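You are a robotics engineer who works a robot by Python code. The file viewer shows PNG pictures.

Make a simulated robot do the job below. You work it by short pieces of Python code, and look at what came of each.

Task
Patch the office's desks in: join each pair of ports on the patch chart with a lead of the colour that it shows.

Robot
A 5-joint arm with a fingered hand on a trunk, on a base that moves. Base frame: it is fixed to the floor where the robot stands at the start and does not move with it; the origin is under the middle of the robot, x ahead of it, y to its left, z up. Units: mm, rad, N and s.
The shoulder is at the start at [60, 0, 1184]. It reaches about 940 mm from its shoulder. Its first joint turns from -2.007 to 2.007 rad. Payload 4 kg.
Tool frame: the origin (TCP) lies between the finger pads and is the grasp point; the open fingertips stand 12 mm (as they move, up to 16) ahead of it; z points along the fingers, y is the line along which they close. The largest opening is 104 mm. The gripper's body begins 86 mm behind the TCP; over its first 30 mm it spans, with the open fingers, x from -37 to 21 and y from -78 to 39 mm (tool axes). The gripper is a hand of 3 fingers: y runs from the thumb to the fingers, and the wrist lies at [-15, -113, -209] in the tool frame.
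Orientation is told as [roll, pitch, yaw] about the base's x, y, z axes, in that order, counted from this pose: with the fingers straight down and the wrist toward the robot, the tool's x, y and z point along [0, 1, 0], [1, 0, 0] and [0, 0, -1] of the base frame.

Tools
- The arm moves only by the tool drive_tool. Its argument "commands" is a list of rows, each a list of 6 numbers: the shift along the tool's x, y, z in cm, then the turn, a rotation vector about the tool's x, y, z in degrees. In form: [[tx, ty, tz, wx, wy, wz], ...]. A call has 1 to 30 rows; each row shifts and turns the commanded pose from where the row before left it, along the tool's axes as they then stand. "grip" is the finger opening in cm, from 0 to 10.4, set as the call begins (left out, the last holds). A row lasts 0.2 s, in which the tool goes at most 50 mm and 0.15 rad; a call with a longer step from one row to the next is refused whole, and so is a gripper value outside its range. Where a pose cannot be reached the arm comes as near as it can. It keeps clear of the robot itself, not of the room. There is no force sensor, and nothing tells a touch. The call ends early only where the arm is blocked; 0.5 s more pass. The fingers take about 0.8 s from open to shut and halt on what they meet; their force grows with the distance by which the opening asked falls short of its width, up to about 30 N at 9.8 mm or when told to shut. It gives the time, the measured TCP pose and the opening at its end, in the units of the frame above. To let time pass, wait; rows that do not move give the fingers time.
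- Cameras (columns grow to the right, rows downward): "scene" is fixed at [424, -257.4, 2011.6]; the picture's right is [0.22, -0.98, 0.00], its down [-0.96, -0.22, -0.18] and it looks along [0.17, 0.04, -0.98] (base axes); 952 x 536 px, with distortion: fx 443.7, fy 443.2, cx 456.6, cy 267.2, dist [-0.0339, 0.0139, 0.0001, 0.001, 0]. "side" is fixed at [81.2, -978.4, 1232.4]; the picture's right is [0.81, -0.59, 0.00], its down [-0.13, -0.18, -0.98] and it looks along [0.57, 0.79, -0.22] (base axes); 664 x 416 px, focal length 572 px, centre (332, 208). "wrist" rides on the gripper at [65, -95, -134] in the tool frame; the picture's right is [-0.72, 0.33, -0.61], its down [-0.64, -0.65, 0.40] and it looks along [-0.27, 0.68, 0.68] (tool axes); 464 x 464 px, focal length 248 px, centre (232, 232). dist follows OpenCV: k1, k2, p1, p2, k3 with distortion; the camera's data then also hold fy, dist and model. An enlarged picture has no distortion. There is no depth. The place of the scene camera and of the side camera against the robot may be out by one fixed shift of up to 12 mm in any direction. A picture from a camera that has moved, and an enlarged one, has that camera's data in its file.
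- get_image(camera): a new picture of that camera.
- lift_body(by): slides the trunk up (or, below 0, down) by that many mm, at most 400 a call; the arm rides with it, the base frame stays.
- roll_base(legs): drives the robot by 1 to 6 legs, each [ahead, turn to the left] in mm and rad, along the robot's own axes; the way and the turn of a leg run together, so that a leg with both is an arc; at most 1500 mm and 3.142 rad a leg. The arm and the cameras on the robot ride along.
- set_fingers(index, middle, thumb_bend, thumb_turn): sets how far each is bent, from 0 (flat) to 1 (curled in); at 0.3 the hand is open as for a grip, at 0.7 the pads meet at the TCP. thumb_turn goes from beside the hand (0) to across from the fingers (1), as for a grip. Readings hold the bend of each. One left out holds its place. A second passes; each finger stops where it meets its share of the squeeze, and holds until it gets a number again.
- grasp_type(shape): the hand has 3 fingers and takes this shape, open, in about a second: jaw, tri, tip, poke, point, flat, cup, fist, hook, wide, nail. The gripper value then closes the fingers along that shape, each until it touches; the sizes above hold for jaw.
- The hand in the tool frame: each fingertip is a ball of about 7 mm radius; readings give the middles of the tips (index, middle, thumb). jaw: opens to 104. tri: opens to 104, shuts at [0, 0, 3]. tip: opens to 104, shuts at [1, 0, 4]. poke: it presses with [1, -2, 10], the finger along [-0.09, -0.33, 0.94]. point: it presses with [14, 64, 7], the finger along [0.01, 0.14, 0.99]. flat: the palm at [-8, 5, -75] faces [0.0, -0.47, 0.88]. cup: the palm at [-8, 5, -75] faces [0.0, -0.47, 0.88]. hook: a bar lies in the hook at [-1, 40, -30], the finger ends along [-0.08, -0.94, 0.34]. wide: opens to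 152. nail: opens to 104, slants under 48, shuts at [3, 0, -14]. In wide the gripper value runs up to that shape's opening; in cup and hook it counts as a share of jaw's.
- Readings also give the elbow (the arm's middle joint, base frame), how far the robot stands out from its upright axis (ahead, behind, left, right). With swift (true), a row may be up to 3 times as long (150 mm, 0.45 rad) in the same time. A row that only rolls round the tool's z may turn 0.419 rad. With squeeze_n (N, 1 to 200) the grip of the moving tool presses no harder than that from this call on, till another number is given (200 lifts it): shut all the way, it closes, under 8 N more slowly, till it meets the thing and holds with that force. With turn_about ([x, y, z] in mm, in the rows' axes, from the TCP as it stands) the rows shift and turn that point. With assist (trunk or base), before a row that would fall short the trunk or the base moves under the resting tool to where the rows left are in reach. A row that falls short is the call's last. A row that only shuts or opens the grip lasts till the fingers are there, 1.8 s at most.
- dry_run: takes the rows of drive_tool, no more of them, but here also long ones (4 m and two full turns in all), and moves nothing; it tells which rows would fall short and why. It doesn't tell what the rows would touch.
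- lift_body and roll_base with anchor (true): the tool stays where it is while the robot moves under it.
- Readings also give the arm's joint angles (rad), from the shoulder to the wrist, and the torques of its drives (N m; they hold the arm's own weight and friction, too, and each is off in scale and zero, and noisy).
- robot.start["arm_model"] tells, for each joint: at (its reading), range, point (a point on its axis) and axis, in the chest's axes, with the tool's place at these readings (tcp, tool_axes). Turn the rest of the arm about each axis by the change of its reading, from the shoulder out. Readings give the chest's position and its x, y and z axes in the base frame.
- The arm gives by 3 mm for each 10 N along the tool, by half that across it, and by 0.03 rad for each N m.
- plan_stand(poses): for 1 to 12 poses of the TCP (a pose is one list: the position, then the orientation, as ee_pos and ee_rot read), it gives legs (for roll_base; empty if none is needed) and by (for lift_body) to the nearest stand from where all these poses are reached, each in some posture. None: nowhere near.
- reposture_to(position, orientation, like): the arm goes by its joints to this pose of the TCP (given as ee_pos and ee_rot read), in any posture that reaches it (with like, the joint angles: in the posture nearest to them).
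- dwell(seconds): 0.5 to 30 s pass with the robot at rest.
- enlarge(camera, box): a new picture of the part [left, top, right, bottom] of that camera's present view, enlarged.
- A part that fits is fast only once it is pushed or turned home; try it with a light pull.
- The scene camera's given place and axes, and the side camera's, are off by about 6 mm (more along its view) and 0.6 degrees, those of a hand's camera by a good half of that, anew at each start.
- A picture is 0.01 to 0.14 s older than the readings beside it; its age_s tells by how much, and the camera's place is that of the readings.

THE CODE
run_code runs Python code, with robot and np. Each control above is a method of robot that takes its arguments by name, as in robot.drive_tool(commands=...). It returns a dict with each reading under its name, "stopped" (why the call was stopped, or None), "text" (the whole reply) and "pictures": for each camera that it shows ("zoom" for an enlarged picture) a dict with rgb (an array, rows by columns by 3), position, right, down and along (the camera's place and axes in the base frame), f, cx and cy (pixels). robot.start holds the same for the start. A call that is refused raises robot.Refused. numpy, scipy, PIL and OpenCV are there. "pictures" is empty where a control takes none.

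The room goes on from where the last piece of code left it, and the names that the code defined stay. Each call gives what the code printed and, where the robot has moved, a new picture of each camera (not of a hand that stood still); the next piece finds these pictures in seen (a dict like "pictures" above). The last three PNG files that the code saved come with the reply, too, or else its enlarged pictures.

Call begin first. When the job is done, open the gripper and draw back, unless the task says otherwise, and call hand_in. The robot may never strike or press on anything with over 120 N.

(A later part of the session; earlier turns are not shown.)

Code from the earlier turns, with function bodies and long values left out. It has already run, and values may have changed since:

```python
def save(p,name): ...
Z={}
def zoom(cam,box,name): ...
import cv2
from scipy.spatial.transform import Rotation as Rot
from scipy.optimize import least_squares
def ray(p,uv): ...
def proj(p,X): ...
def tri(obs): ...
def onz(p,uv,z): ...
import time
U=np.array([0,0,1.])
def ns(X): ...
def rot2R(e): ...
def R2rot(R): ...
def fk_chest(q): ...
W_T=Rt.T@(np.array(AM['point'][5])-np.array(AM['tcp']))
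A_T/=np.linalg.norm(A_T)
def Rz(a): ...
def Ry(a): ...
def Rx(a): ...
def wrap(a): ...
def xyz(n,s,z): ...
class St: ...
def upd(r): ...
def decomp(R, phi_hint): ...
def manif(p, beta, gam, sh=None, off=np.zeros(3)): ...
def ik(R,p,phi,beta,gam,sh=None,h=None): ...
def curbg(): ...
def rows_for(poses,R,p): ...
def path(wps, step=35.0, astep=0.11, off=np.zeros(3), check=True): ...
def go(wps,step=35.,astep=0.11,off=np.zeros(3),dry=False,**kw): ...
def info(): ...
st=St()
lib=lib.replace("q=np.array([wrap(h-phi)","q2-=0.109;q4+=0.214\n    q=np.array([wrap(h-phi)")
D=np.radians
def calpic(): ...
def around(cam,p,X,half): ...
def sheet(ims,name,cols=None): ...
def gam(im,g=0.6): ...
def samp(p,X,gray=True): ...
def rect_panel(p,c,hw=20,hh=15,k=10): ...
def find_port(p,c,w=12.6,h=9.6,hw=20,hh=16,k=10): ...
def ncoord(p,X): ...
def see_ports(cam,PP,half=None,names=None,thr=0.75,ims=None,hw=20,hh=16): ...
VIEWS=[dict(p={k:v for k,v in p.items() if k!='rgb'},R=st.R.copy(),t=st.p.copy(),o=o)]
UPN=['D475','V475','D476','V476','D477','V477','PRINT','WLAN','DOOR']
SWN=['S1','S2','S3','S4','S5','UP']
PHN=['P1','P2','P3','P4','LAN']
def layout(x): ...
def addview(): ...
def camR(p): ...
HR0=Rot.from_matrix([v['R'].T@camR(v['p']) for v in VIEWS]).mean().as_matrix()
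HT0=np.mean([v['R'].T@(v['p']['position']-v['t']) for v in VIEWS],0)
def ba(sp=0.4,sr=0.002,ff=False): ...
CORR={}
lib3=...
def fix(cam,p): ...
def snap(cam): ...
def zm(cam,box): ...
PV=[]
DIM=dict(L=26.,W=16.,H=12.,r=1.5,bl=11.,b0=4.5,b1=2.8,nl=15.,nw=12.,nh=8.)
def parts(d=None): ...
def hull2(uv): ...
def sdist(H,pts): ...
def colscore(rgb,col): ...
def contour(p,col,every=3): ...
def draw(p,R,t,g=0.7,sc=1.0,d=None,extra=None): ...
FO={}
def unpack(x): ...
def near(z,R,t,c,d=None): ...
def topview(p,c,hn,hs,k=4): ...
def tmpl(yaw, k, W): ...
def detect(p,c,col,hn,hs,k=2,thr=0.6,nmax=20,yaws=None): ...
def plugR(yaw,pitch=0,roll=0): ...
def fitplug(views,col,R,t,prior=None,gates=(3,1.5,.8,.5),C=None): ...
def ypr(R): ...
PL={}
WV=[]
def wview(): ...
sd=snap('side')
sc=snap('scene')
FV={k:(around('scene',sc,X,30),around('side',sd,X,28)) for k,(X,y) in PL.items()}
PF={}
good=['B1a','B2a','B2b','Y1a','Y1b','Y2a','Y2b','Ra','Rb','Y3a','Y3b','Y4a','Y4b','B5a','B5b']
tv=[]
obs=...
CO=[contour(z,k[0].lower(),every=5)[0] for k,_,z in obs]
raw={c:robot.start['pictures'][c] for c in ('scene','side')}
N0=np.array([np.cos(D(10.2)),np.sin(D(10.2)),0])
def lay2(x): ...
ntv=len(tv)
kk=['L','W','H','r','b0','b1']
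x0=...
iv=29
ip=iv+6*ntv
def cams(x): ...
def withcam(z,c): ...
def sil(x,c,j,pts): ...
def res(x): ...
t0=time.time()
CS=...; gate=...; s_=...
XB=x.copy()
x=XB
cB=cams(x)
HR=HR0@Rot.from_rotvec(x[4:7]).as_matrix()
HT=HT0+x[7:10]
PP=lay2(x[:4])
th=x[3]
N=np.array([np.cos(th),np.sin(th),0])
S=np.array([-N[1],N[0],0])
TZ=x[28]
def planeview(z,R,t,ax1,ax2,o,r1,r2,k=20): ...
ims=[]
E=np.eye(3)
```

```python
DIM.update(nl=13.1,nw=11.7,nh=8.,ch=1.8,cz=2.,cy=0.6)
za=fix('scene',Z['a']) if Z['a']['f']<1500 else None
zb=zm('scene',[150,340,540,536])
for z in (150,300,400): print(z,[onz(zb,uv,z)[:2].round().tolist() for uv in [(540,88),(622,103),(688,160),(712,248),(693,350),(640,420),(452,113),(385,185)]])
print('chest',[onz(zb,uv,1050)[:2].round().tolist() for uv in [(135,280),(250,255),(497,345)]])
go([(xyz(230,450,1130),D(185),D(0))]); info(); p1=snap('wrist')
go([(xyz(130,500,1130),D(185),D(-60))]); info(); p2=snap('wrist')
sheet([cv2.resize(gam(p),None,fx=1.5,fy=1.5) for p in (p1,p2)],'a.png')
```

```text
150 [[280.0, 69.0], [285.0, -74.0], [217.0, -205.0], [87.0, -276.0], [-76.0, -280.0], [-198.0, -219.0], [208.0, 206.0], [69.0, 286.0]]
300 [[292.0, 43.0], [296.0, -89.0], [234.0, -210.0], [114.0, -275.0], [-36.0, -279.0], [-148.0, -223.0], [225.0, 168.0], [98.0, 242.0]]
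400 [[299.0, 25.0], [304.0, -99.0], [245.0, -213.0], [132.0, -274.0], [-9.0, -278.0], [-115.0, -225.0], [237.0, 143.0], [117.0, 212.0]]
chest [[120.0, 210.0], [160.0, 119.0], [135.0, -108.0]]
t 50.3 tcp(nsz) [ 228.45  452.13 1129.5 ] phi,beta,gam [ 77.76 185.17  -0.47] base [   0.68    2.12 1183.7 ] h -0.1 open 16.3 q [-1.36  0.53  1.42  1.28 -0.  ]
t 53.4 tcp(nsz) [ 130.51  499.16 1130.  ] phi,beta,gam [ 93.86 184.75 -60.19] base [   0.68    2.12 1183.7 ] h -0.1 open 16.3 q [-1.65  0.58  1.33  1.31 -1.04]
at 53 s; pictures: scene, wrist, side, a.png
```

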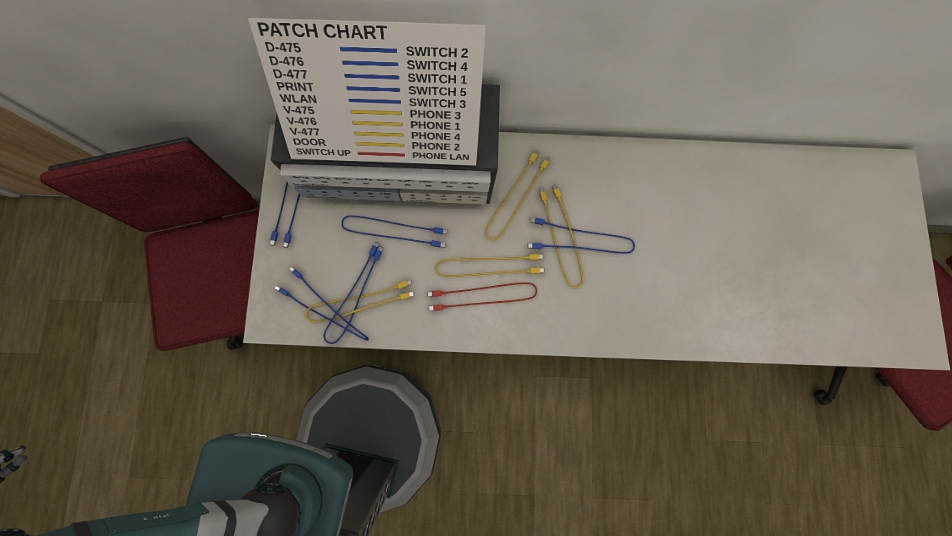

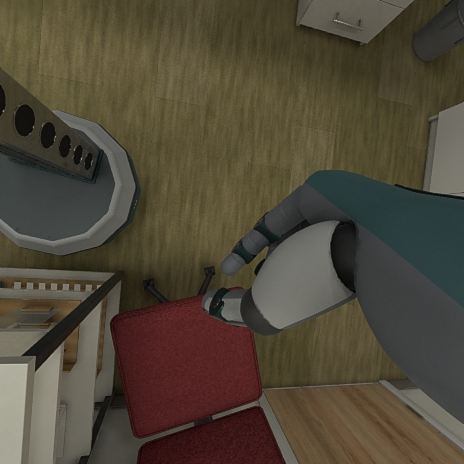

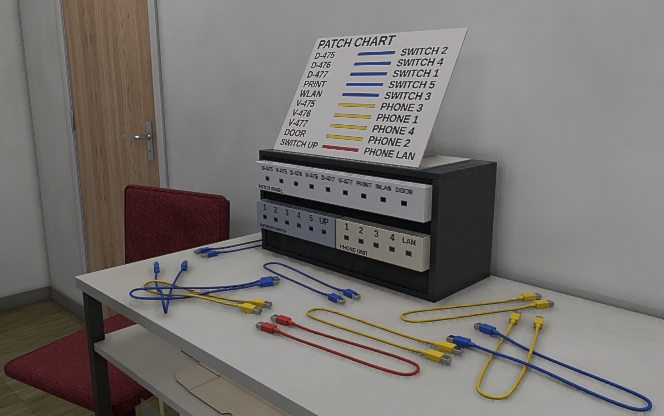

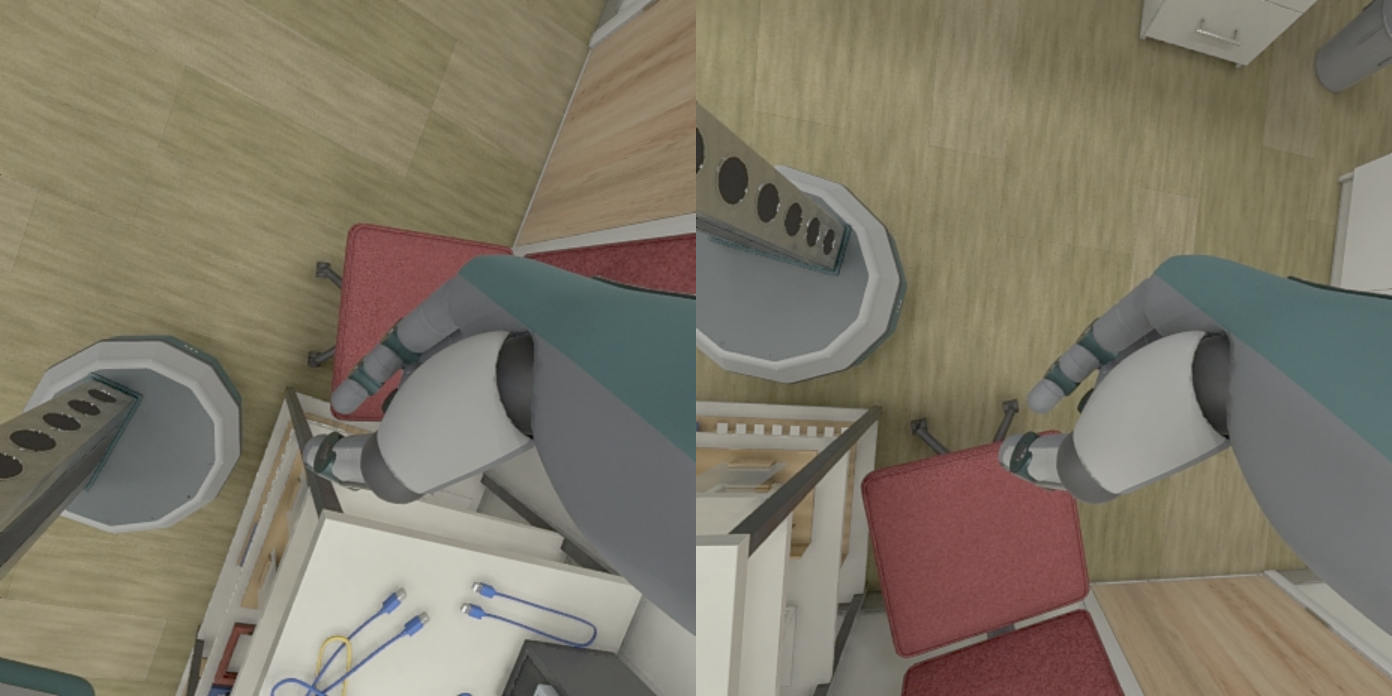

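```python
for nm,u1,u2 in [('leg foot',(289,388),(880,407)),('table corner',(322,510),(748,535)),('caster1',(314,359),(918,426)),('caster2',(323,269),(1011,407)),('seat R',(334,415),(864,478)),('seat L',(353,224),(1068,432))]:
    X,e=tri([(p1,np.array(u1)/1.5),(p2,(np.array(u2)-[696,0])/1.5)]); print(nm,ns(X),np.round(e,1),ns(onz(p2,(np.array(u2)-[696,0])/1.5,0)))
for z in (0,60,120,180): print(z,ns(onz(p2,(np.array((866,410))-[696,0])/1.5,z)),ns(onz(p2,(np.array((700,402))-[696,0])/1.5,z)),ns(onz(p1,np.array((245,510))/1.5,z)))
print('cabinet',ns(onz(p2,(300,26),0)),ns(onz(p2,(365,44),0)),ns(onz(p2,(430,120),0)))
go([(xyz(330,450,1130),D(140),0),(xyz(520,150,1130),D(130),0)]); info(); p0=st.p.copy()
t0=time.time(); r=upd(robot.roll_base(legs=[[-60,0]])); print(time.time()-t0); info(); print(st.p-p0)
p0=st.p.copy(); r=upd(robot.roll_base(legs=[[0,0.5]],anchor=True)); print(time.time()-t0); info(); print(st.p-p0); print(r['text'])
```

```text
leg foot [ 406.74  196.72 -148.34] [1.2 1.2] [374.65 223.15   0.  ]
table corner [358.97 238.11 800.45] [0.5 0.5] [ 794.74 -129.23    0.  ]
caster1 [430.85 350.65   3.18] [3.6 3.6] [432.74 346.9    0.  ]
caster2 [350.38 655.31   7.82] [2.2 2.2] [352.53 654.33   0.  ]
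seat R [449.01 277.84 402.55] [1.5 1.5] [611.64 191.86   0.  ]
seat L [313.67 720.88 462.31] [5.7 5.7] [433.93 872.65   0.  ]
0 [386.66 181.41   0.  ] [ 385.32 -278.79    0.  ] [ 385.25 -239.97    0.  ]
60 [372.95 194.49  60.  ] [ 371.68 -244.35   60.  ] [ 375.47 -205.87   60.  ]
120 [359.25 207.56 120.  ] [ 358.04 -209.92  120.  ] [ 365.7  -171.76  120.  ]
180 [345.55 220.64 180.  ] [ 344.4  -175.49  180.  ] [ 355.92 -137.66  180.  ]
cabinet [-1014.58  1021.29     0.  ] [-1020.37  1434.2      0.  ] [-679.4  1959.03    0.  ]
t 59.4 tcp(nsz) [ 515.38  143.1  1130.9 ] phi,beta,gam [ 26.82 129.88   0.29] base [   0.68    2.12 1183.7 ] h -0.1 open 16.3 q [-0.47  0.    2.31 -0.05  0.01]
0.5319335460662842
t 60.4 tcp(nsz) [ 458.89  153.32 1130.1 ] phi,beta,gam [ 26.76 129.71   0.22] base [ -62.79   14.77 1182.4 ] h 0.1 open 16.3 q [-0.47  0.    2.32 -0.06  0.  ]
[-57.4   0.3  -0.8]
1.55906081199646
t 62.5 tcp(nsz) [ 457.39  156.32 1130.3 ] phi,beta,gam [ 26.12 129.76  -0.36] base [ -63.07   10.86 1183.4 ] h 7.8 open 16.3 q [-0.32 -0.    2.33 -0.06 -0.01]
[-2.   2.7  0.2]
time_s: 62.5
ee_pos: [423.5, 233.0, 1130.3]
ee_rot: [-0.005, -0.231, 0.461]
opening: 16.3
shape: tip
bend: [0.63, 0.93, 0.64, 1.0]
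fingertips: [[1.2, 15.3, 4.0], [-8.9, -4.4, -47.6], [-0.5, -15.9, 2.9]]
joint angles: [-0.321, -0.003, 0.0, 2.327, 0.0, -0.059, -0.005]
joint torques: [0.17, -7.61, -0.42, -5.97, 0.07, -0.82, 0.03]
elbow: [32.5, 26.4, 1523.5]
trunk travel left (down, up): [-697.0, 293.0]
robot x, y, heading: [-64.0, -0.2, 0.137]
stands out: [550.0, 286.0, 326.0, 326.0]
chest position: [-59.6, 0.0, 1183.4]
chest axes: [[0.9909, 0.1346, 0.0], [-0.1346, 0.9909, 0.0], [0.0, 0.0, 1.0]]
cut short: leg 1
at 63 s; pictures: scene, wrist, side
```

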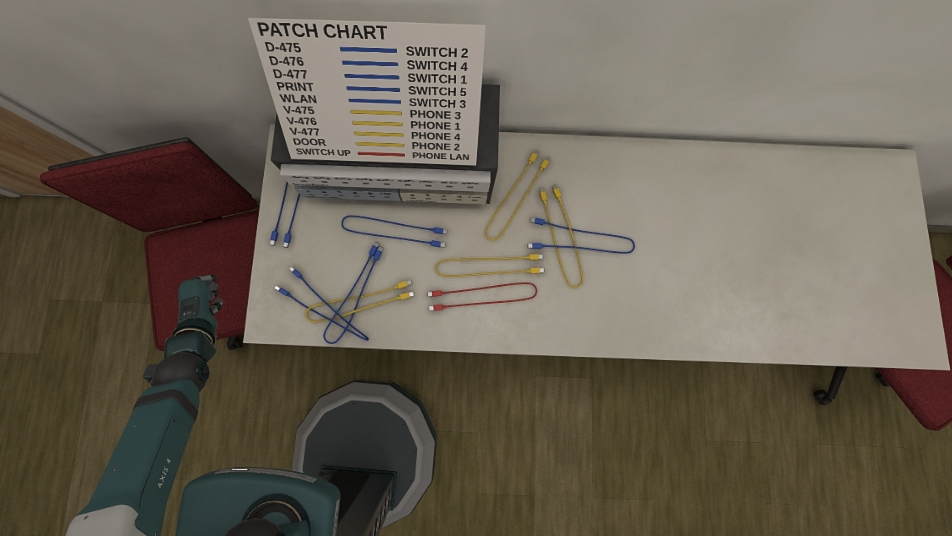

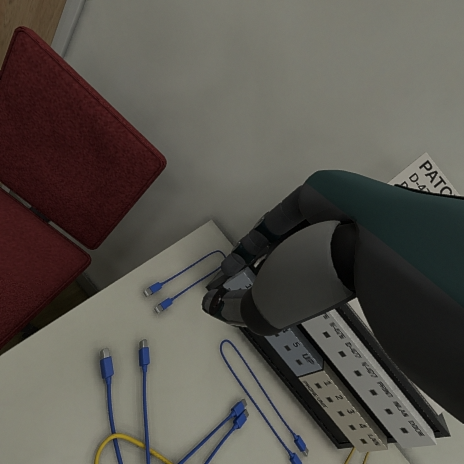

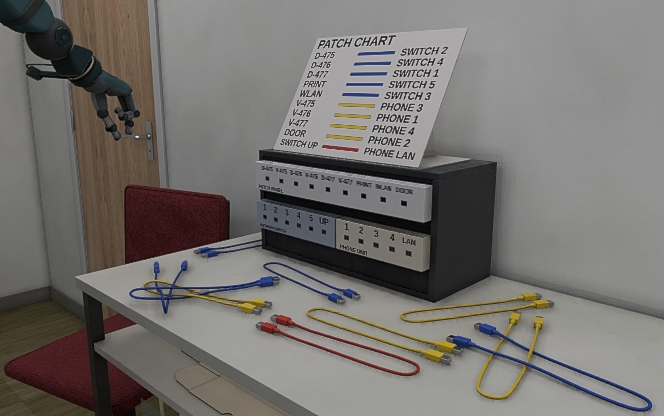

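```python
lib=lib.replace("st.h=st.base[2];","ca=r['chest axes']; st.h=np.arctan2(ca[0][1],ca[0][0]); st.base[:2]=c[:2];"); exec(lib); exec(lib3); upd(r)
lib6=r'''
D=np.radians
MT=np.array([0.3,-0.5,3.4]); NMAX=70.
def graspR(yaw,opt,t):
    d=np.cos(yaw)*N+np.sin(yaw)*S; z=np.sin(t)*d-np.cos(t)*U; x=(np.cos(t)*d+np.sin(t)*U)*(1 if opt==1 else -1)
    return np.array([x,np.cross(z,x),z]).T
def nmax_at(s): return NMAX if s<400 else max(-20,NMAX-(s-400)*0.6)
def stand_for(R,p,dist=600.,nb=None):
    W=p+R@W_T; a=R@A_T; a=a*[1,1,0]; a/=np.linalg.norm(a)
    if a@N<0: a=-a
    if nb is None:
        b=ns(W-a*dist); nb=b[0]-60
        for _ in range(5):
            k=(W@N-nb-60)/(a@N); sb=(W-a*k)@S; nb=min(nb,nmax_at(sb))
    k=(W@N-nb-60)/(a@N); return nb,(W-a*k)@S,k
def bpos(): return st.chest@N,st.chest@S,wrap(st.h-th)
def leg(d,a,hold=None,E=70.):
    if abs(d)<1.5 and abs(a)<0.004: return
    if hold is None:
        r=upd(robot.roll_base(legs=[[float(d),float(a)]]))
        if r.get('stopped') or 'cut short' in r['text']: raise RuntimeError('base: '+r['text'][-200:])
        return
    hp=hold() if callable(hold) else hold
    rad=np.linalg.norm((hp-st.chest)[:2]); n=max(1,int(np.ceil((abs(d)+abs(a)*rad)/(2*E))))
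    for i in range(n):
        hp=hold() if callable(hold) else hold
        c=st.chest*[1,1,0]; f=np.array([np.cos(st.h),np.sin(st.h),0]); ps=Rz(-a/n/2)@(hp-c)+c-f*d/n/2
        if np.linalg.norm(ps-st.p)>25: go([(ps,None,None)])
        leg(d/n,a/n)
def turn_to(h,hold=None,tol=0.02):
    for _ in range(2):
        e=wrap(h-bpos()[2])
        if abs(e)>tol: leg(0,e,hold)
def drive_to(n,s,back,hold=None):
    n0,s0,h=bpos(); a=np.arctan2(s-s0,n-n0); turn_to(wrap(a+np.pi) if back else a,hold,0.015)
    n0,s0,h=bpos(); leg((n-n0)*np.cos(h)+(s-s0)*np.sin(h),0,hold)
def goto(nt,st_,hold=None,amax=None):
    n0,s0,h=bpos(); ds=st_-s0
    if abs(ds)>8:
        lane=-45. if max(s0,st_)>380 else 0.
        if abs(ds)<70:
            a=D(25); nn=min(n0,nt)-abs(ds)/np.tan(a); drive_to(min(nn,n0-abs(ds)/np.tan(a)),st_,True,hold)
        else:
            if n0>lane+5:
                turn_to(0,hold,0.5); n0,s0,h=bpos(); leg((lane-n0)/np.cos(h),0,hold)
            n0,s0,h=bpos(); ds=st_-s0; ne=min(lane,nt)
            if hold is None and amax is None:
                back=abs(wrap(np.arctan2(ds,ne-n0)-h))>np.pi/2; drive_to(ne,st_,back)
            else:
                a=amax or D(55)
                if abs(ds)/np.tan(a)<200: drive_to(min(n0-abs(ds)/np.tan(a),ne),st_,True,hold)
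                else:
                    drive_to(min(n0,ne)-abs(ds)/2/np.tan(a),s0+ds/2,True,hold); drive_to(ne,st_,False,hold)
    n0,s0,h=bpos()
    hh=np.clip(np.arctan2(st_-s0,max(nt-n0,0)+60),-0.4,0.4) if nt>n0-5 else 0
    turn_to(hh,hold,0.015)
    for _ in range(2):
        n0,s0,h=bpos(); d=(nt-n0)/np.cos(h)
        if abs(d)>4: leg(d-(8 if d>150 else 0),0,hold)
def lift_to(z):
    if abs(z-st.sh[2])>8: upd(robot.lift_body(by=float(z-st.sh[2])))
def tuck(z=1150.):
    # hand high and near, ahead of the chest
    f=np.array([np.cos(st.h),np.sin(st.h),0]); _,b,g=curbg()
    go([(st.p*[1,1,0]+U*max(st.p[2],min(z,1060)),None,None)])
    v=(st.p-st.sh)*[1,1,0]; a0=np.arctan2(v[1],v[0]); a1=a0+wrap(st.h-a0)
    go([(st.sh*[1,1,0]+560*np.array([np.cos(a),np.sin(a),0])+U*z,D(118),None) for a in np.linspace(a0,a1,4)])
def bg_for(R,p):
    v=p-st.sh; phi,b,g=decomp(R,np.arctan2(v[1],v[0])); return b,g
def yawerr(R,p,off=np.zeros(3)):
    b,g=bg_for(R,p); R2,_,_=manif(p,b,g,off=off); return np.degrees(Rot.from_matrix(R2@R.T).as_rotvec()[2])
def locate(col,X,yaw=None,side=False,rng=10,pr=0.005,views=None):
    # plug lying on the table near X
    sc=snap('scene'); z=around('scene',sc,X,30); hz=(DIM['W'] if side else DIM['H'])/2
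    dt=detect(z,X*[1,1,0]+U*(TZ+hz+1),col,rng,rng,nmax=1,thr=0.1,yaws=None if yaw is None else yaw+D(np.arange(-30,31,5)))[0]
    R0_=plugR(dt[1],0,np.pi/2 if side else 0); k=[0,2] if side else [0,1]
    vs=[z]+(views or [])
    R,t,CS,cov=fitplug(vs,col,R0_,dt[0]-U,prior=lambda R,t:np.r_[R[2,k]/pr,(t[2]-TZ-hz)/0.1])
    return R,t,vs,CS
'''
exec(lib6)
Rp,tp=PF['B2b']; yaw=D(ypr(Rp)[0]); Rg=graspR(yaw,2,D(50)); G=tp-2*Rp[:,0]+U*2.2
print(stand_for(Rg,G-Rg@MT), stand_for(graspR(0,2,D(50)),PP['S1']-15*N))
lift_to(1100); tuck(); info()
nb,sb,k=stand_for(Rg,G-Rg@MT); goto(nb,sb); info(); print(bpos(),yawerr(Rg,G,MT))
```

```text
(-20, np.float64(584.7008384127043), np.float64(859.5067278222621)) (70.0, np.float64(-501.1596915115755), np.float64(638.0783067168029))
t 67.6 tcp(nsz) [ 561.41  -14.11 1149.9 ] phi,beta,gam [  6.06 118.13  -0.53] base [ -58.     10.28 1100.4 ] h 7.7 open 16.3 q [ 0.03  0.02  2.08 -0.04 -0.01]
t 80.0 tcp(nsz) [ 599.28  606.37 1147.9 ] phi,beta,gam [ 10.74 118.02  -0.29] base [ -19.86  582.49 1100.  ] h 12.4 open 16.3 q [ 0.03  0.02  2.09 -0.05 -0.01]
(np.float64(-19.855086645008928), np.float64(582.4911205626393), np.float64(0.04192484755517345)) -0.015519706207252317
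at 80 s; pictures: scene, wrist, side
```

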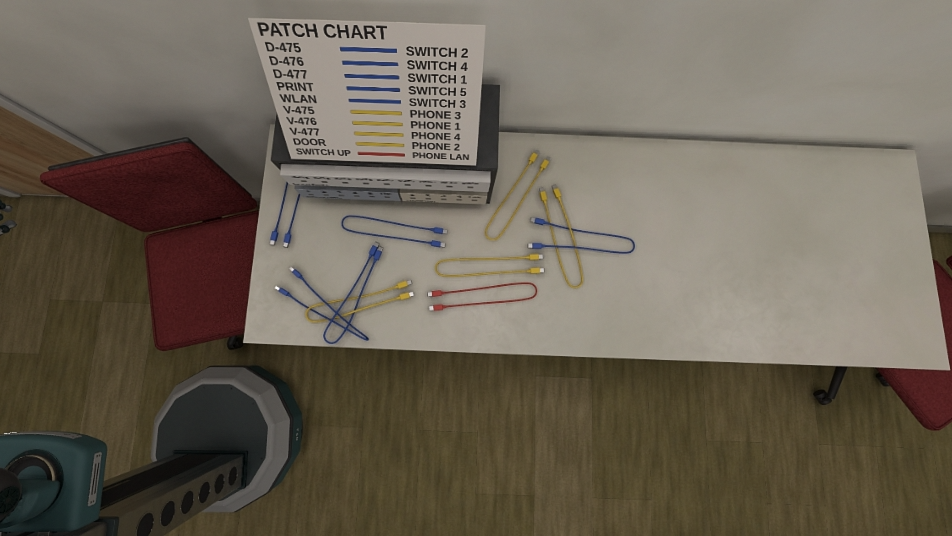

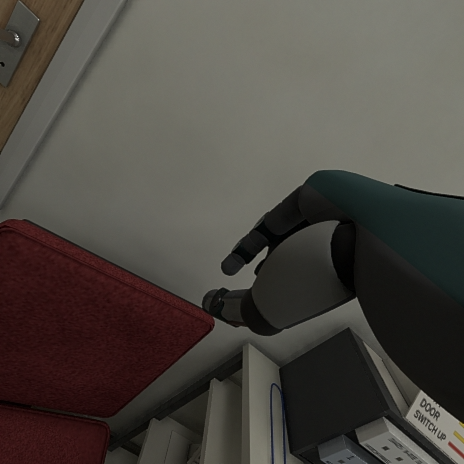

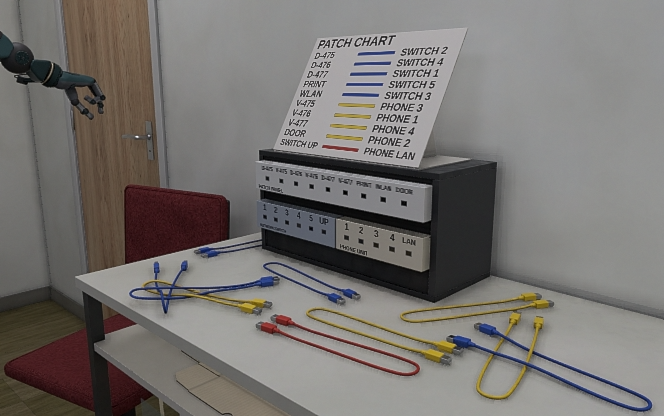

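```python
lib6=lib6.replace("return NMAX if s<400 else max(-20,NMAX-(s-400)*0.6)","return min(NMAX,350-np.sqrt(max(355**2-(s-655)**2,0)))"); exec(lib6)
for dy in (0,2,3,4,5):
    Rg=graspR(yaw+D(dy),2,D(50)); print(dy,stand_for(Rg,G-Rg@MT))
Rg=graspR(yaw+D(4),2,D(50)); nb,sb,k=stand_for(Rg,G-Rg@MT); assert k<675
goto(nb,sb); info(); print(bpos(),yawerr(Rg,G,MT))
b,g=bg_for(Rg,G); print(np.degrees([b,g]))
go([(xyz(560,200,1100),b,g),(xyz(600,-150,950),b,g)],grip=2.8)
go([(G+U*50,b,g)],off=MT); go([(G+U*30,b,g)],off=MT); info(); print(st.err,st.tips)
w=snap('wrist'); sd=snap('side'); sc=snap('scene')
zs=[around('wrist',w,tp+U*15,60),around('side',sd,tp+U*30,70)]
sheet([draw(z,Rp,tp) for z in zs],'a.png')
```

```text
0 (np.float64(19.229138229439116), np.float64(532.9811565794522), np.float64(794.5925477445835))
2 (70.0, np.float64(416.41056137017387), np.float64(670.6244712039346))
3 (70.0, np.float64(393.18084769370944), np.float64(652.2791249125574))
4 (70.0, np.float64(370.9043614314487), np.float64(634.9182863693887))
5 (70.0, np.float64(349.5115649701118), np.float64(618.4734754364463))
t 92.3 tcp(nsz) [ 690.62  371.16 1146.7 ] phi,beta,gam [  8.4  118.02  -0.35] base [  70.15  371.57 1099.7 ] h 10.0 open 16.3 q [ 0.03  0.02  2.09 -0.05 -0.01]
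(np.float64(70.1548862793433), np.float64(371.5668337340302), np.float64(0.0003243881249566094)) -0.04068178956585463
[120.89 -63.21]
t 99.1 tcp(nsz) [ 653.22 -263.93  861.1 ] phi,beta,gam [-38.78 120.95 -63.13] base [  69.25  371.62 1101.2 ] h 10.0 open 27.1 q [ 0.85  1.2   1.01 -0.1  -1.1 ]
[0.6  0.14 0.67] [[  1.2  20.9   4.3]
 [ -8.9  -4.4 -47.6]
 [  0.  -22.2   3.5]]
at 99 s; pictures: scene, wrist, side, a.png
```

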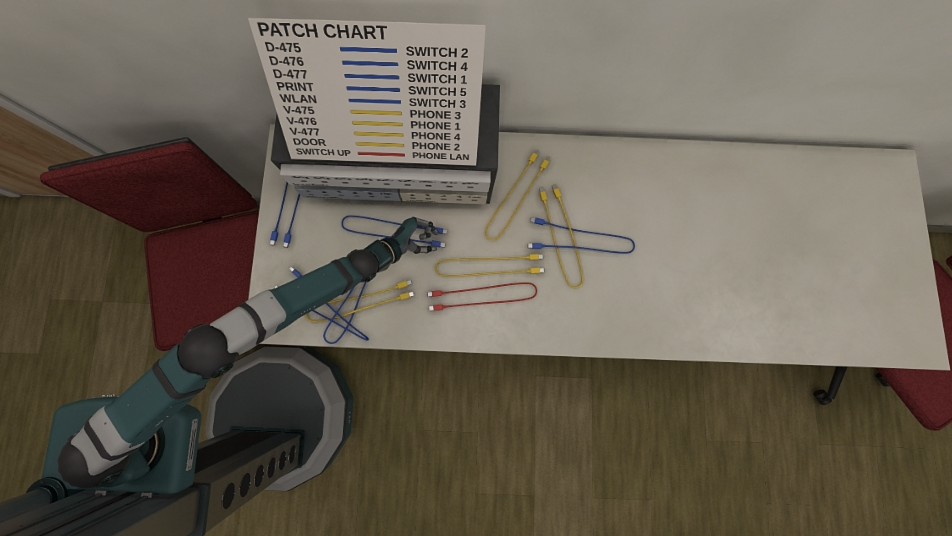

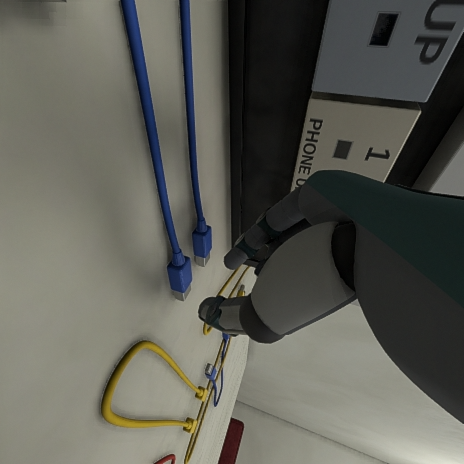

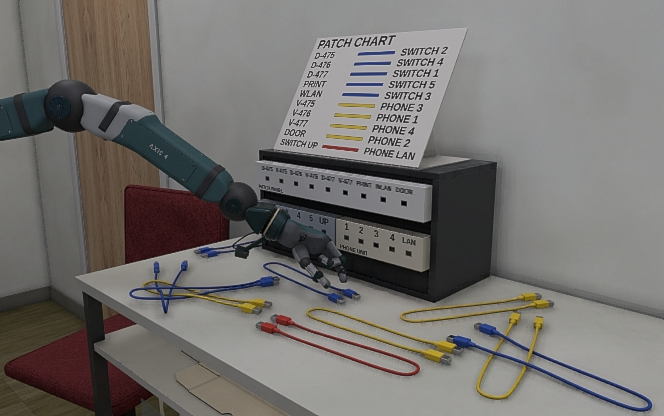

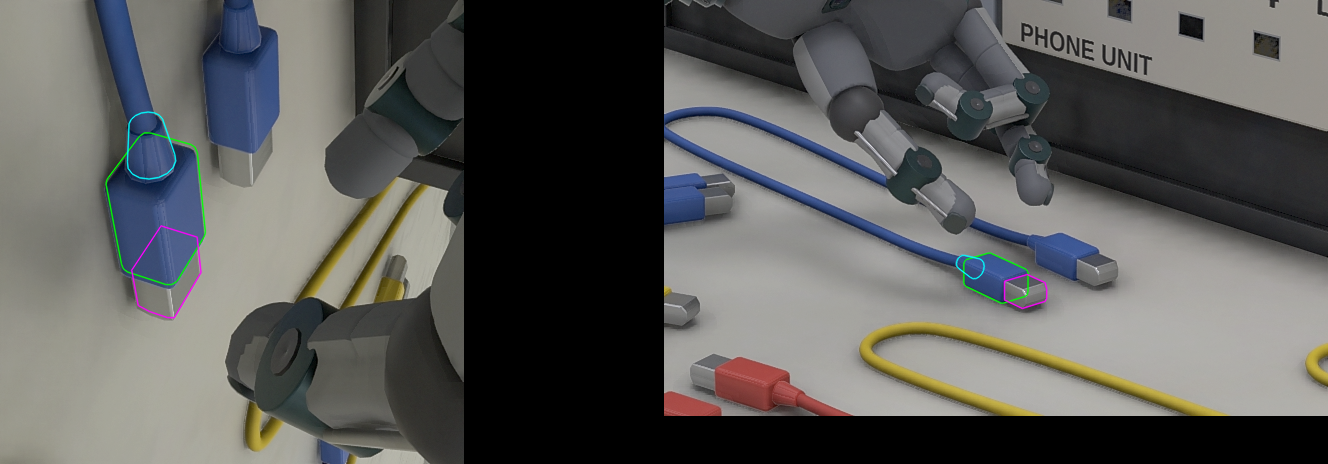

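```python
def fingers_world(): return st.p+st.tips@st.R.T
def hold_grip(g,n=1,**kw): return upd(robot.drive_tool(commands=[[0]*6]*n,grip=g,**kw))
go([(G+U*12,b,g)],off=MT,grip=2.4,step=10); go([(G,b,g)],off=MT,step=6); print(st.err,[ns(f) for f in fingers_world()[[0,2]]],ns(G))
w0=around('wrist',snap('wrist'),tp,45); s0=around('side',sd,tp+U*10,40)
r=hold_grip(0); print(r['opening'],r['bend'],st.tips,ns(st.p))
w1=around('wrist',snap('wrist'),tp,45); s1=around('side',sd,tp+U*10,40)
sheet([draw(z,Rp,tp) for z in (w0,s0,w1,s1)],'a.png',2)
```

```text
[-0.4   0.94  2.67] [array([ 671.47, -266.93,  830.52]), array([ 633.9 , -263.64,  831.03])] [ 651.96 -266.35  828.01]
12.7 [0.67, 0.95, 0.65, 1.0] [[  1.3  11.5   2.9]
 [ -9.7  -3.8 -49.4]
 [  0.4 -12.9   1.9]] [ 651.94 -264.32  830.5 ]
at 102 s; pictures: scene, wrist, side, a.png
```

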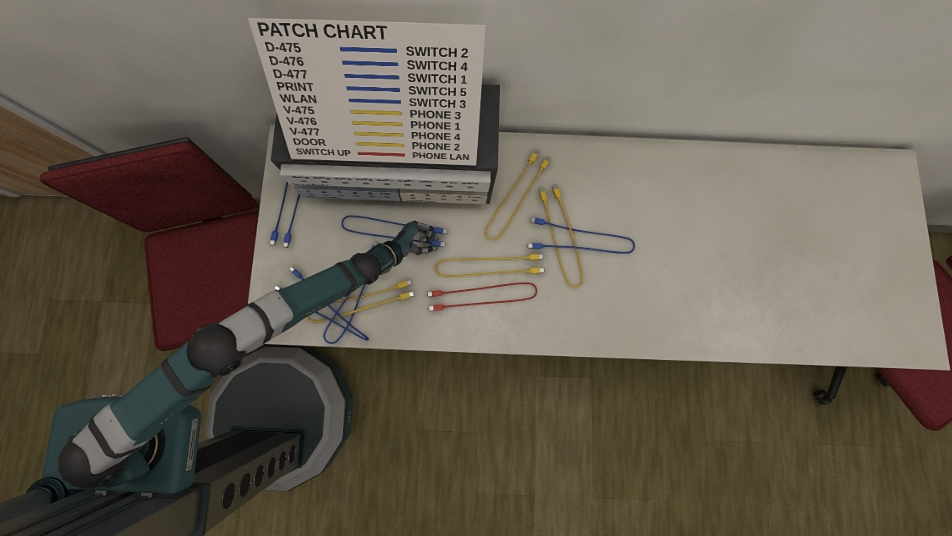

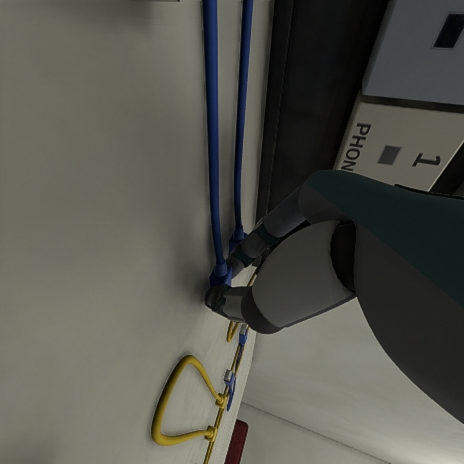

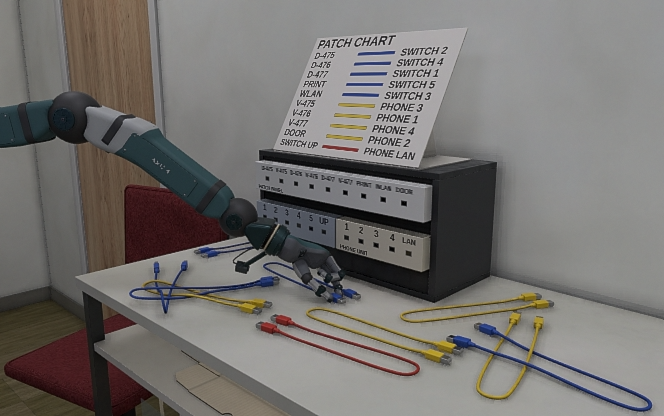

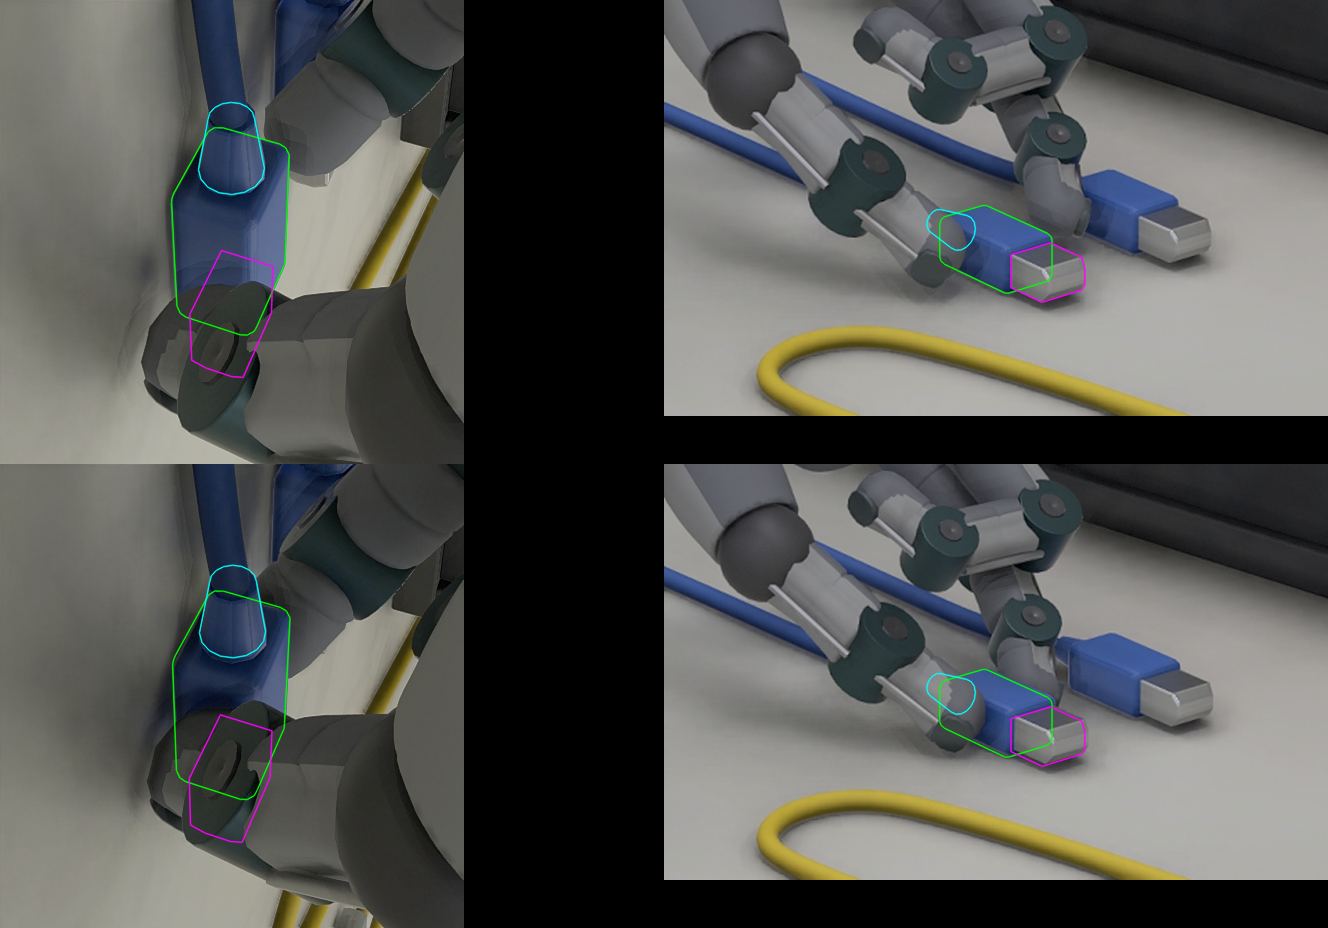

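```python
lib7=r'''
def blobs():
    ti,tm,tt=st.tips; B=[]
    def chain(pts):
        for (a,ra),(b,rb) in zip(pts[:-1],pts[1:]):
            for u in np.linspace(0,1,4): B.append(np.r_[np.array(a)*(1-u)+np.array(b)*u,ra*(1-u)+rb*u])
    chain([(tt,8.2),(tt+[0,-7,-9],9),(tt+[0,-14,-18],12.5),((0,-42,-45),13),((0,-35,-75),23)])
    chain([(ti,8.2),(ti+[0,5,-9],9),(ti+[1,10,-17],12),((5,34,-35),13),((10,35,-80),13)])
    chain([(tm,8),((-11,10,-30),12),((-14,35,-35),14),((-16,35,-80),13)])
    return np.array(B)
def unocc(z,c,t,Rt=None,pt=None):
    if len(c)==0: return c
    Rt=st.R if Rt is None else Rt; pt=st.p if pt is None else pt
    B=blobs(); X=B[:,:3]@Rt.T+pt-z['position']
    d=z['along']+((c[:,0]-z['cx'])/z['f'])[:,None]*z['right']+((c[:,1]-z['cy'])/z['f'])[:,None]*z['down']; d/=np.linalg.norm(d,axis=1)[:,None]
    al=d@X.T; per=np.sqrt(np.maximum((X*X).sum(1)-al**2,0)); dp=d@(t-z['position'])
    return c[~((per<B[:,3])&(al<dp[:,None]+3)).any(1)]
def inhand_views(t,cams=('wrist','scene','side')):
    vs=[]
    for cam in cams:
        p=snap(cam) if cam=='wrist' else FIX[cam]
        dist=(t-p['position'])@p['along']
        vs.append(around(cam,p,t,(33 if cam=='wrist' else 52)*p['f']/dist*np.linalg.norm(t-p['position'])/dist))
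    return vs
def measure(col,cams=('wrist','scene','side'),gates=(2.5,1.3,.7,.45),name='a.png',vs=None):
    Rp=st.R@st.gR; tp=st.p+st.R@st.gt; vs=vs or inhand_views(tp,cams)
    C=[unocc(z,contour(z,col)[0],tp) for z in vs]
    def prior(R,t): return np.r_[Rot.from_matrix(Rp.T@R).as_rotvec()/0.08,(t-tp)/2.5]
    R,t,CS,cov=fitplug(vs,col,Rp,tp,prior=prior,gates=gates,C=C)
    st.gR=st.R.T@R; st.gt=st.R.T@(t-st.p); st.plug=(R,t)
    rms=[round(float(np.sqrt(np.mean(near(z,R,t,c)**2))),2) if len(c) else None for z,c in zip(vs,CS)]
    print('plug',ns(t),'ypr',ypr(R),'in tool',st.gt,'n',[len(c) for c in CS],'rms',rms,'sd',np.sqrt(np.diag(cov))*([57.3]*3+[1]*3))
    st.ims=[cv2.resize(im,None,fx=416/im.shape[0],fy=416/im.shape[0],interpolation=cv2.INTER_AREA) for im in [draw(z,R,t,extra=c) for z,c in zip(vs,CS)]]
    st.ims=[im[:,(im.shape[1]-416)//2:][:,:416] for im in st.ims]
    if name: sheet(st.ims,name)
    st.vs=vs
    return R,t
def setgrasp(R,t): st.gR=st.R.T@R; st.gt=st.R.T@(t-st.p)
'''
exec(lib7); FIX={'scene':snap('scene'),'side':snap('side')}
setgrasp(Rp,tp); g0R=st.gR.copy(); print(st.gt)
go([(st.p+U*20,None,None)],step=8); go([(xyz(620,-250,915),None,None)],step=20); info(); print(st.tips)
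R,t=measure('b'); print(np.degrees(Rot.from_matrix(g0R.T@st.gR).as_rotvec()))
```

```text
[0.99 0.02 6.09]
t 104.3 tcp(nsz) [ 618.61 -248.83  915.8 ] phi,beta,gam [-39.98 120.79 -63.22] base [  69.41  371.39 1101.2 ] h 10.0 open 11.4 q [ 0.87  0.99  1.26 -0.15 -1.1 ]
[[  1.5  10.8   3.5]
 [ -9.   -2.5 -59. ]
 [  0.4 -12.9   1.9]]
plug [ 619.05 -254.18  910.85] ypr [-97.07  -1.52  -0.43] in tool [0.4  0.85 7.24] n [51, 93, 103] rms [0.24, 0.14, 0.14] sd [0.48 0.24 0.17 0.04 0.06 0.04]
[-0.42 -1.29  1.19]
at 104 s; pictures: scene, wrist, side, a.png
```

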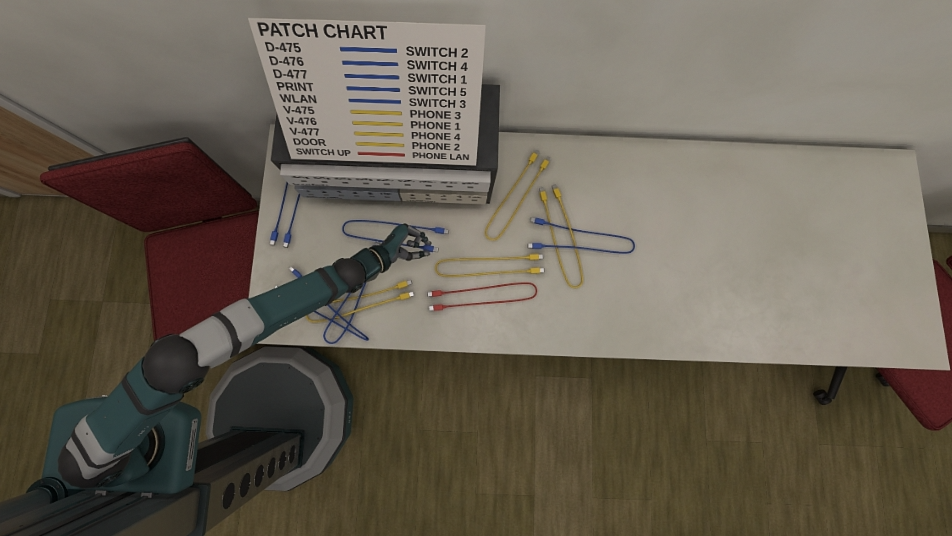

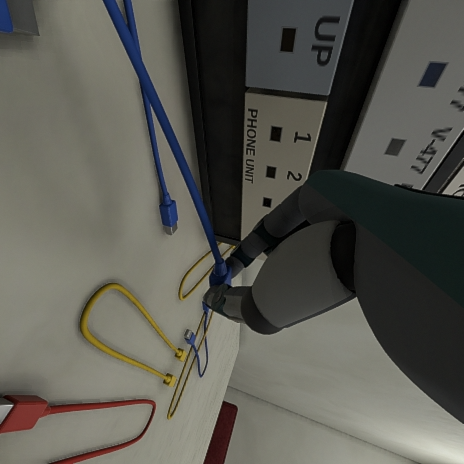

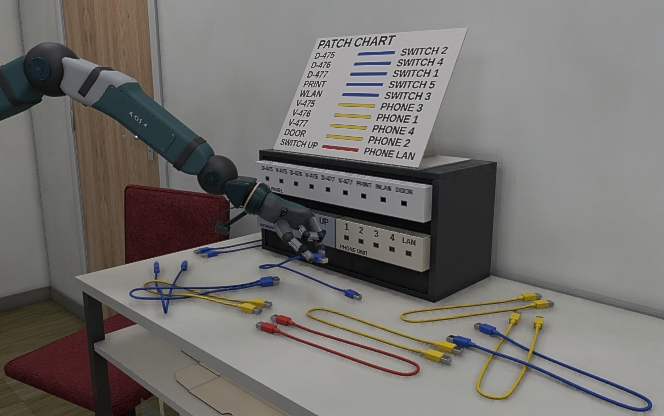

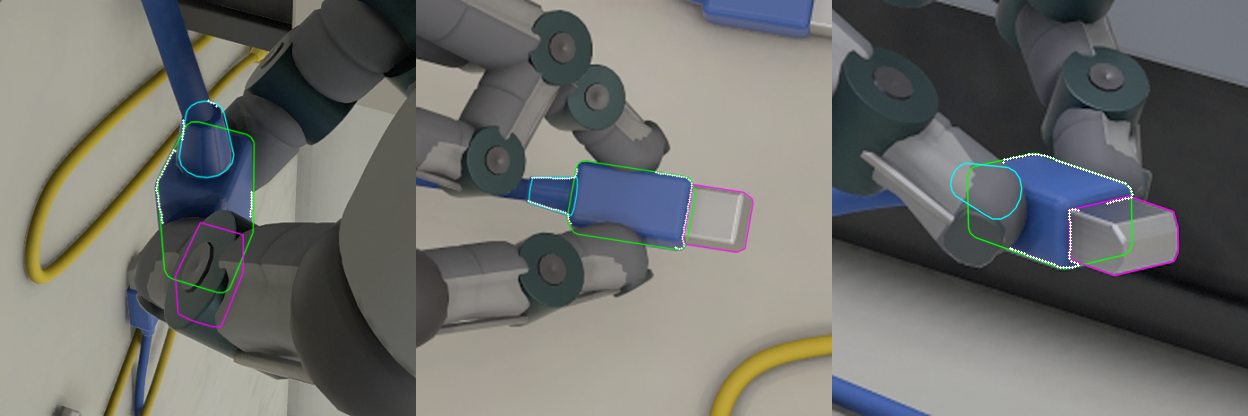

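```python
go([(xyz(590,-170,1020),None,None),(xyz(570,-150,1150),None,None)],step=25); a1=zm('side',[100,20,480,340])
lift_to(1250); a2=zm('side',[100,20,480,340]); lift_to(1370); upd(robot.dwell(seconds=1.5)); a3=zm('side',[100,20,480,340]); info()
sheet([a1['rgb'][:,80:560],a2['rgb'][:,80:560],a3['rgb'][:,80:560]],'a.png')
```

```text
t 113.1 tcp(nsz) [ 570.87 -152.33 1421.5 ] phi,beta,gam [-37.67 120.75 -63.08] base [  69.93  372.01 1370.1 ] h 10.0 open 10.6 q [ 0.83  0.37  1.61  0.13 -1.1 ]
at 113 s; pictures: scene, wrist, side, a.png
```

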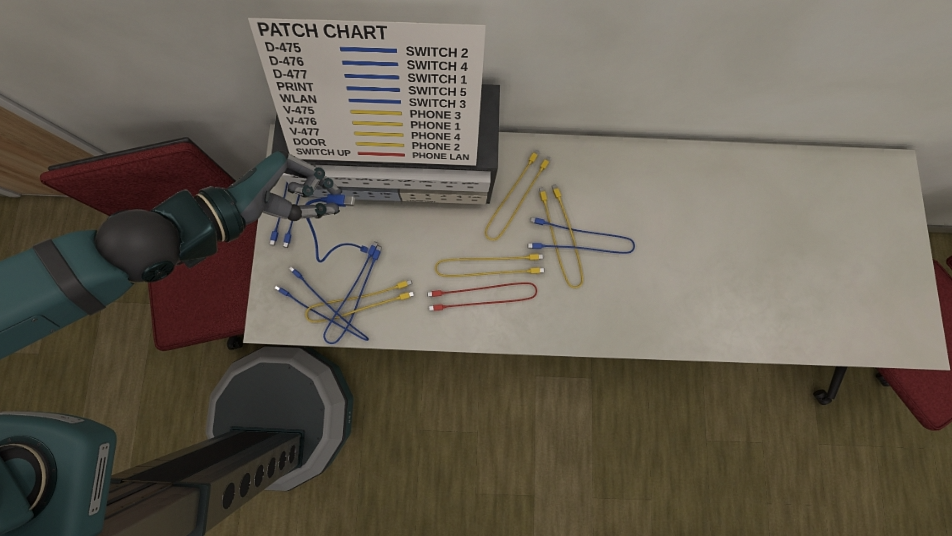

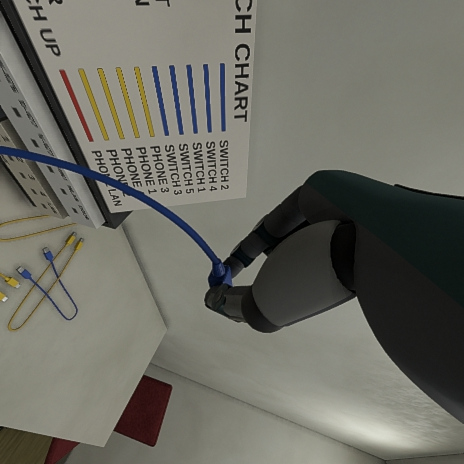

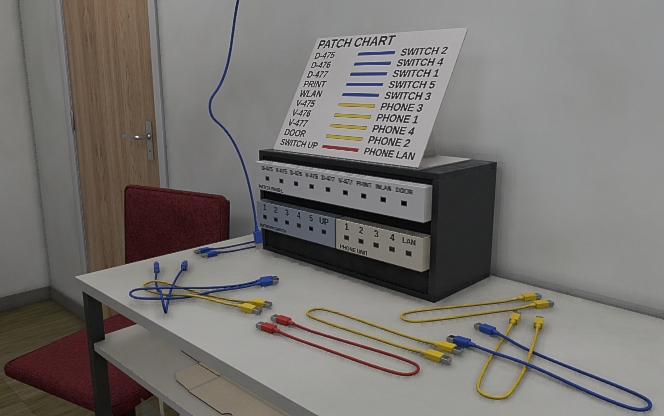

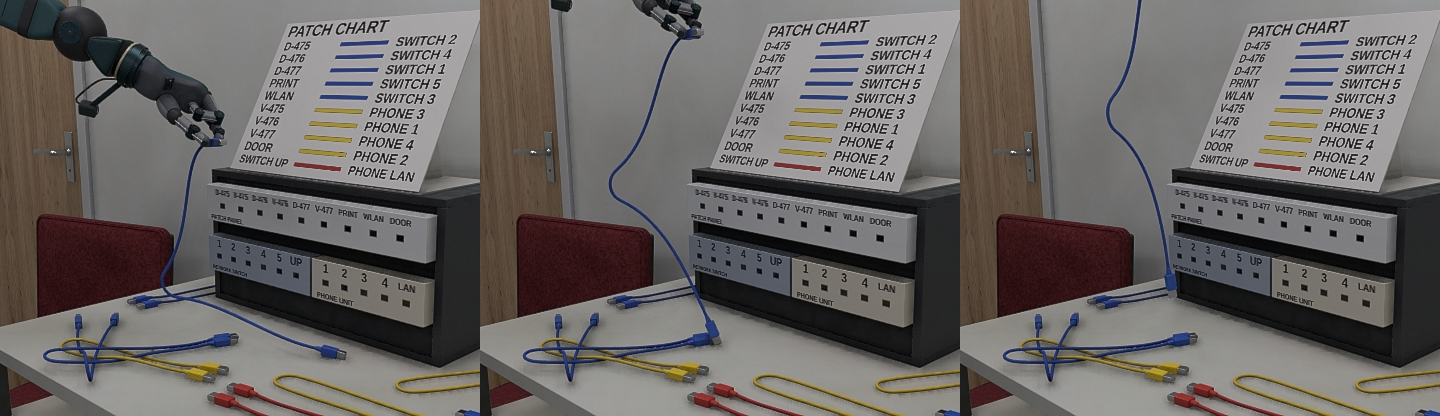

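```python
lib7=lib7.replace("B=blobs(); X=","B=blobs()\n    if z.get('cam')=='wrist': B=B[:16]\n    X="); exec(lib7)
print(st.tips,st.r['bend']); R,t=measure('b',cams=('wrist','scene')); print(np.degrees(Rot.from_matrix(g0R.T@st.gR).as_rotvec()))
upd(robot.dwell(seconds=10)); print(st.tips,st.r['opening']); i1=st.ims; R,t=measure('b',cams=('wrist','scene')); print(np.degrees(Rot.from_matrix(g0R.T@st.gR).as_rotvec())); sheet(i1+st.ims,'a.png',2)
```

```text
[[  1.5  10.8   3.5]
 [ -9.   -2.5 -59. ]
 [ -0.4 -13.3   3.1]] [0.66, 1.0, 0.66, 1.0]
plug [ 571.01 -156.41 1417.38] ypr [-93.22  -6.89  -2.65] in tool [0.54 0.29 5.77] n [88, 145] rms [0.19, 0.07] sd [0.68 0.35 0.2  0.05 0.07 0.08]
[-2.6  -6.78  2.66]
[[  1.5  10.8   3.5]
 [ -9.   -2.5 -59. ]
 [ -0.4 -13.3   3.1]] 10.7
plug [ 571.11 -156.4  1417.5 ] ypr [-93.55  -7.06  -2.92] in tool [0.54 0.29 5.74] n [93, 154] rms [0.18, 0.08] sd [0.66 0.34 0.2  0.04 0.07 0.08]
[-2.88 -6.95  2.31]
at 125 s; pictures: scene, wrist, side, a.png
```

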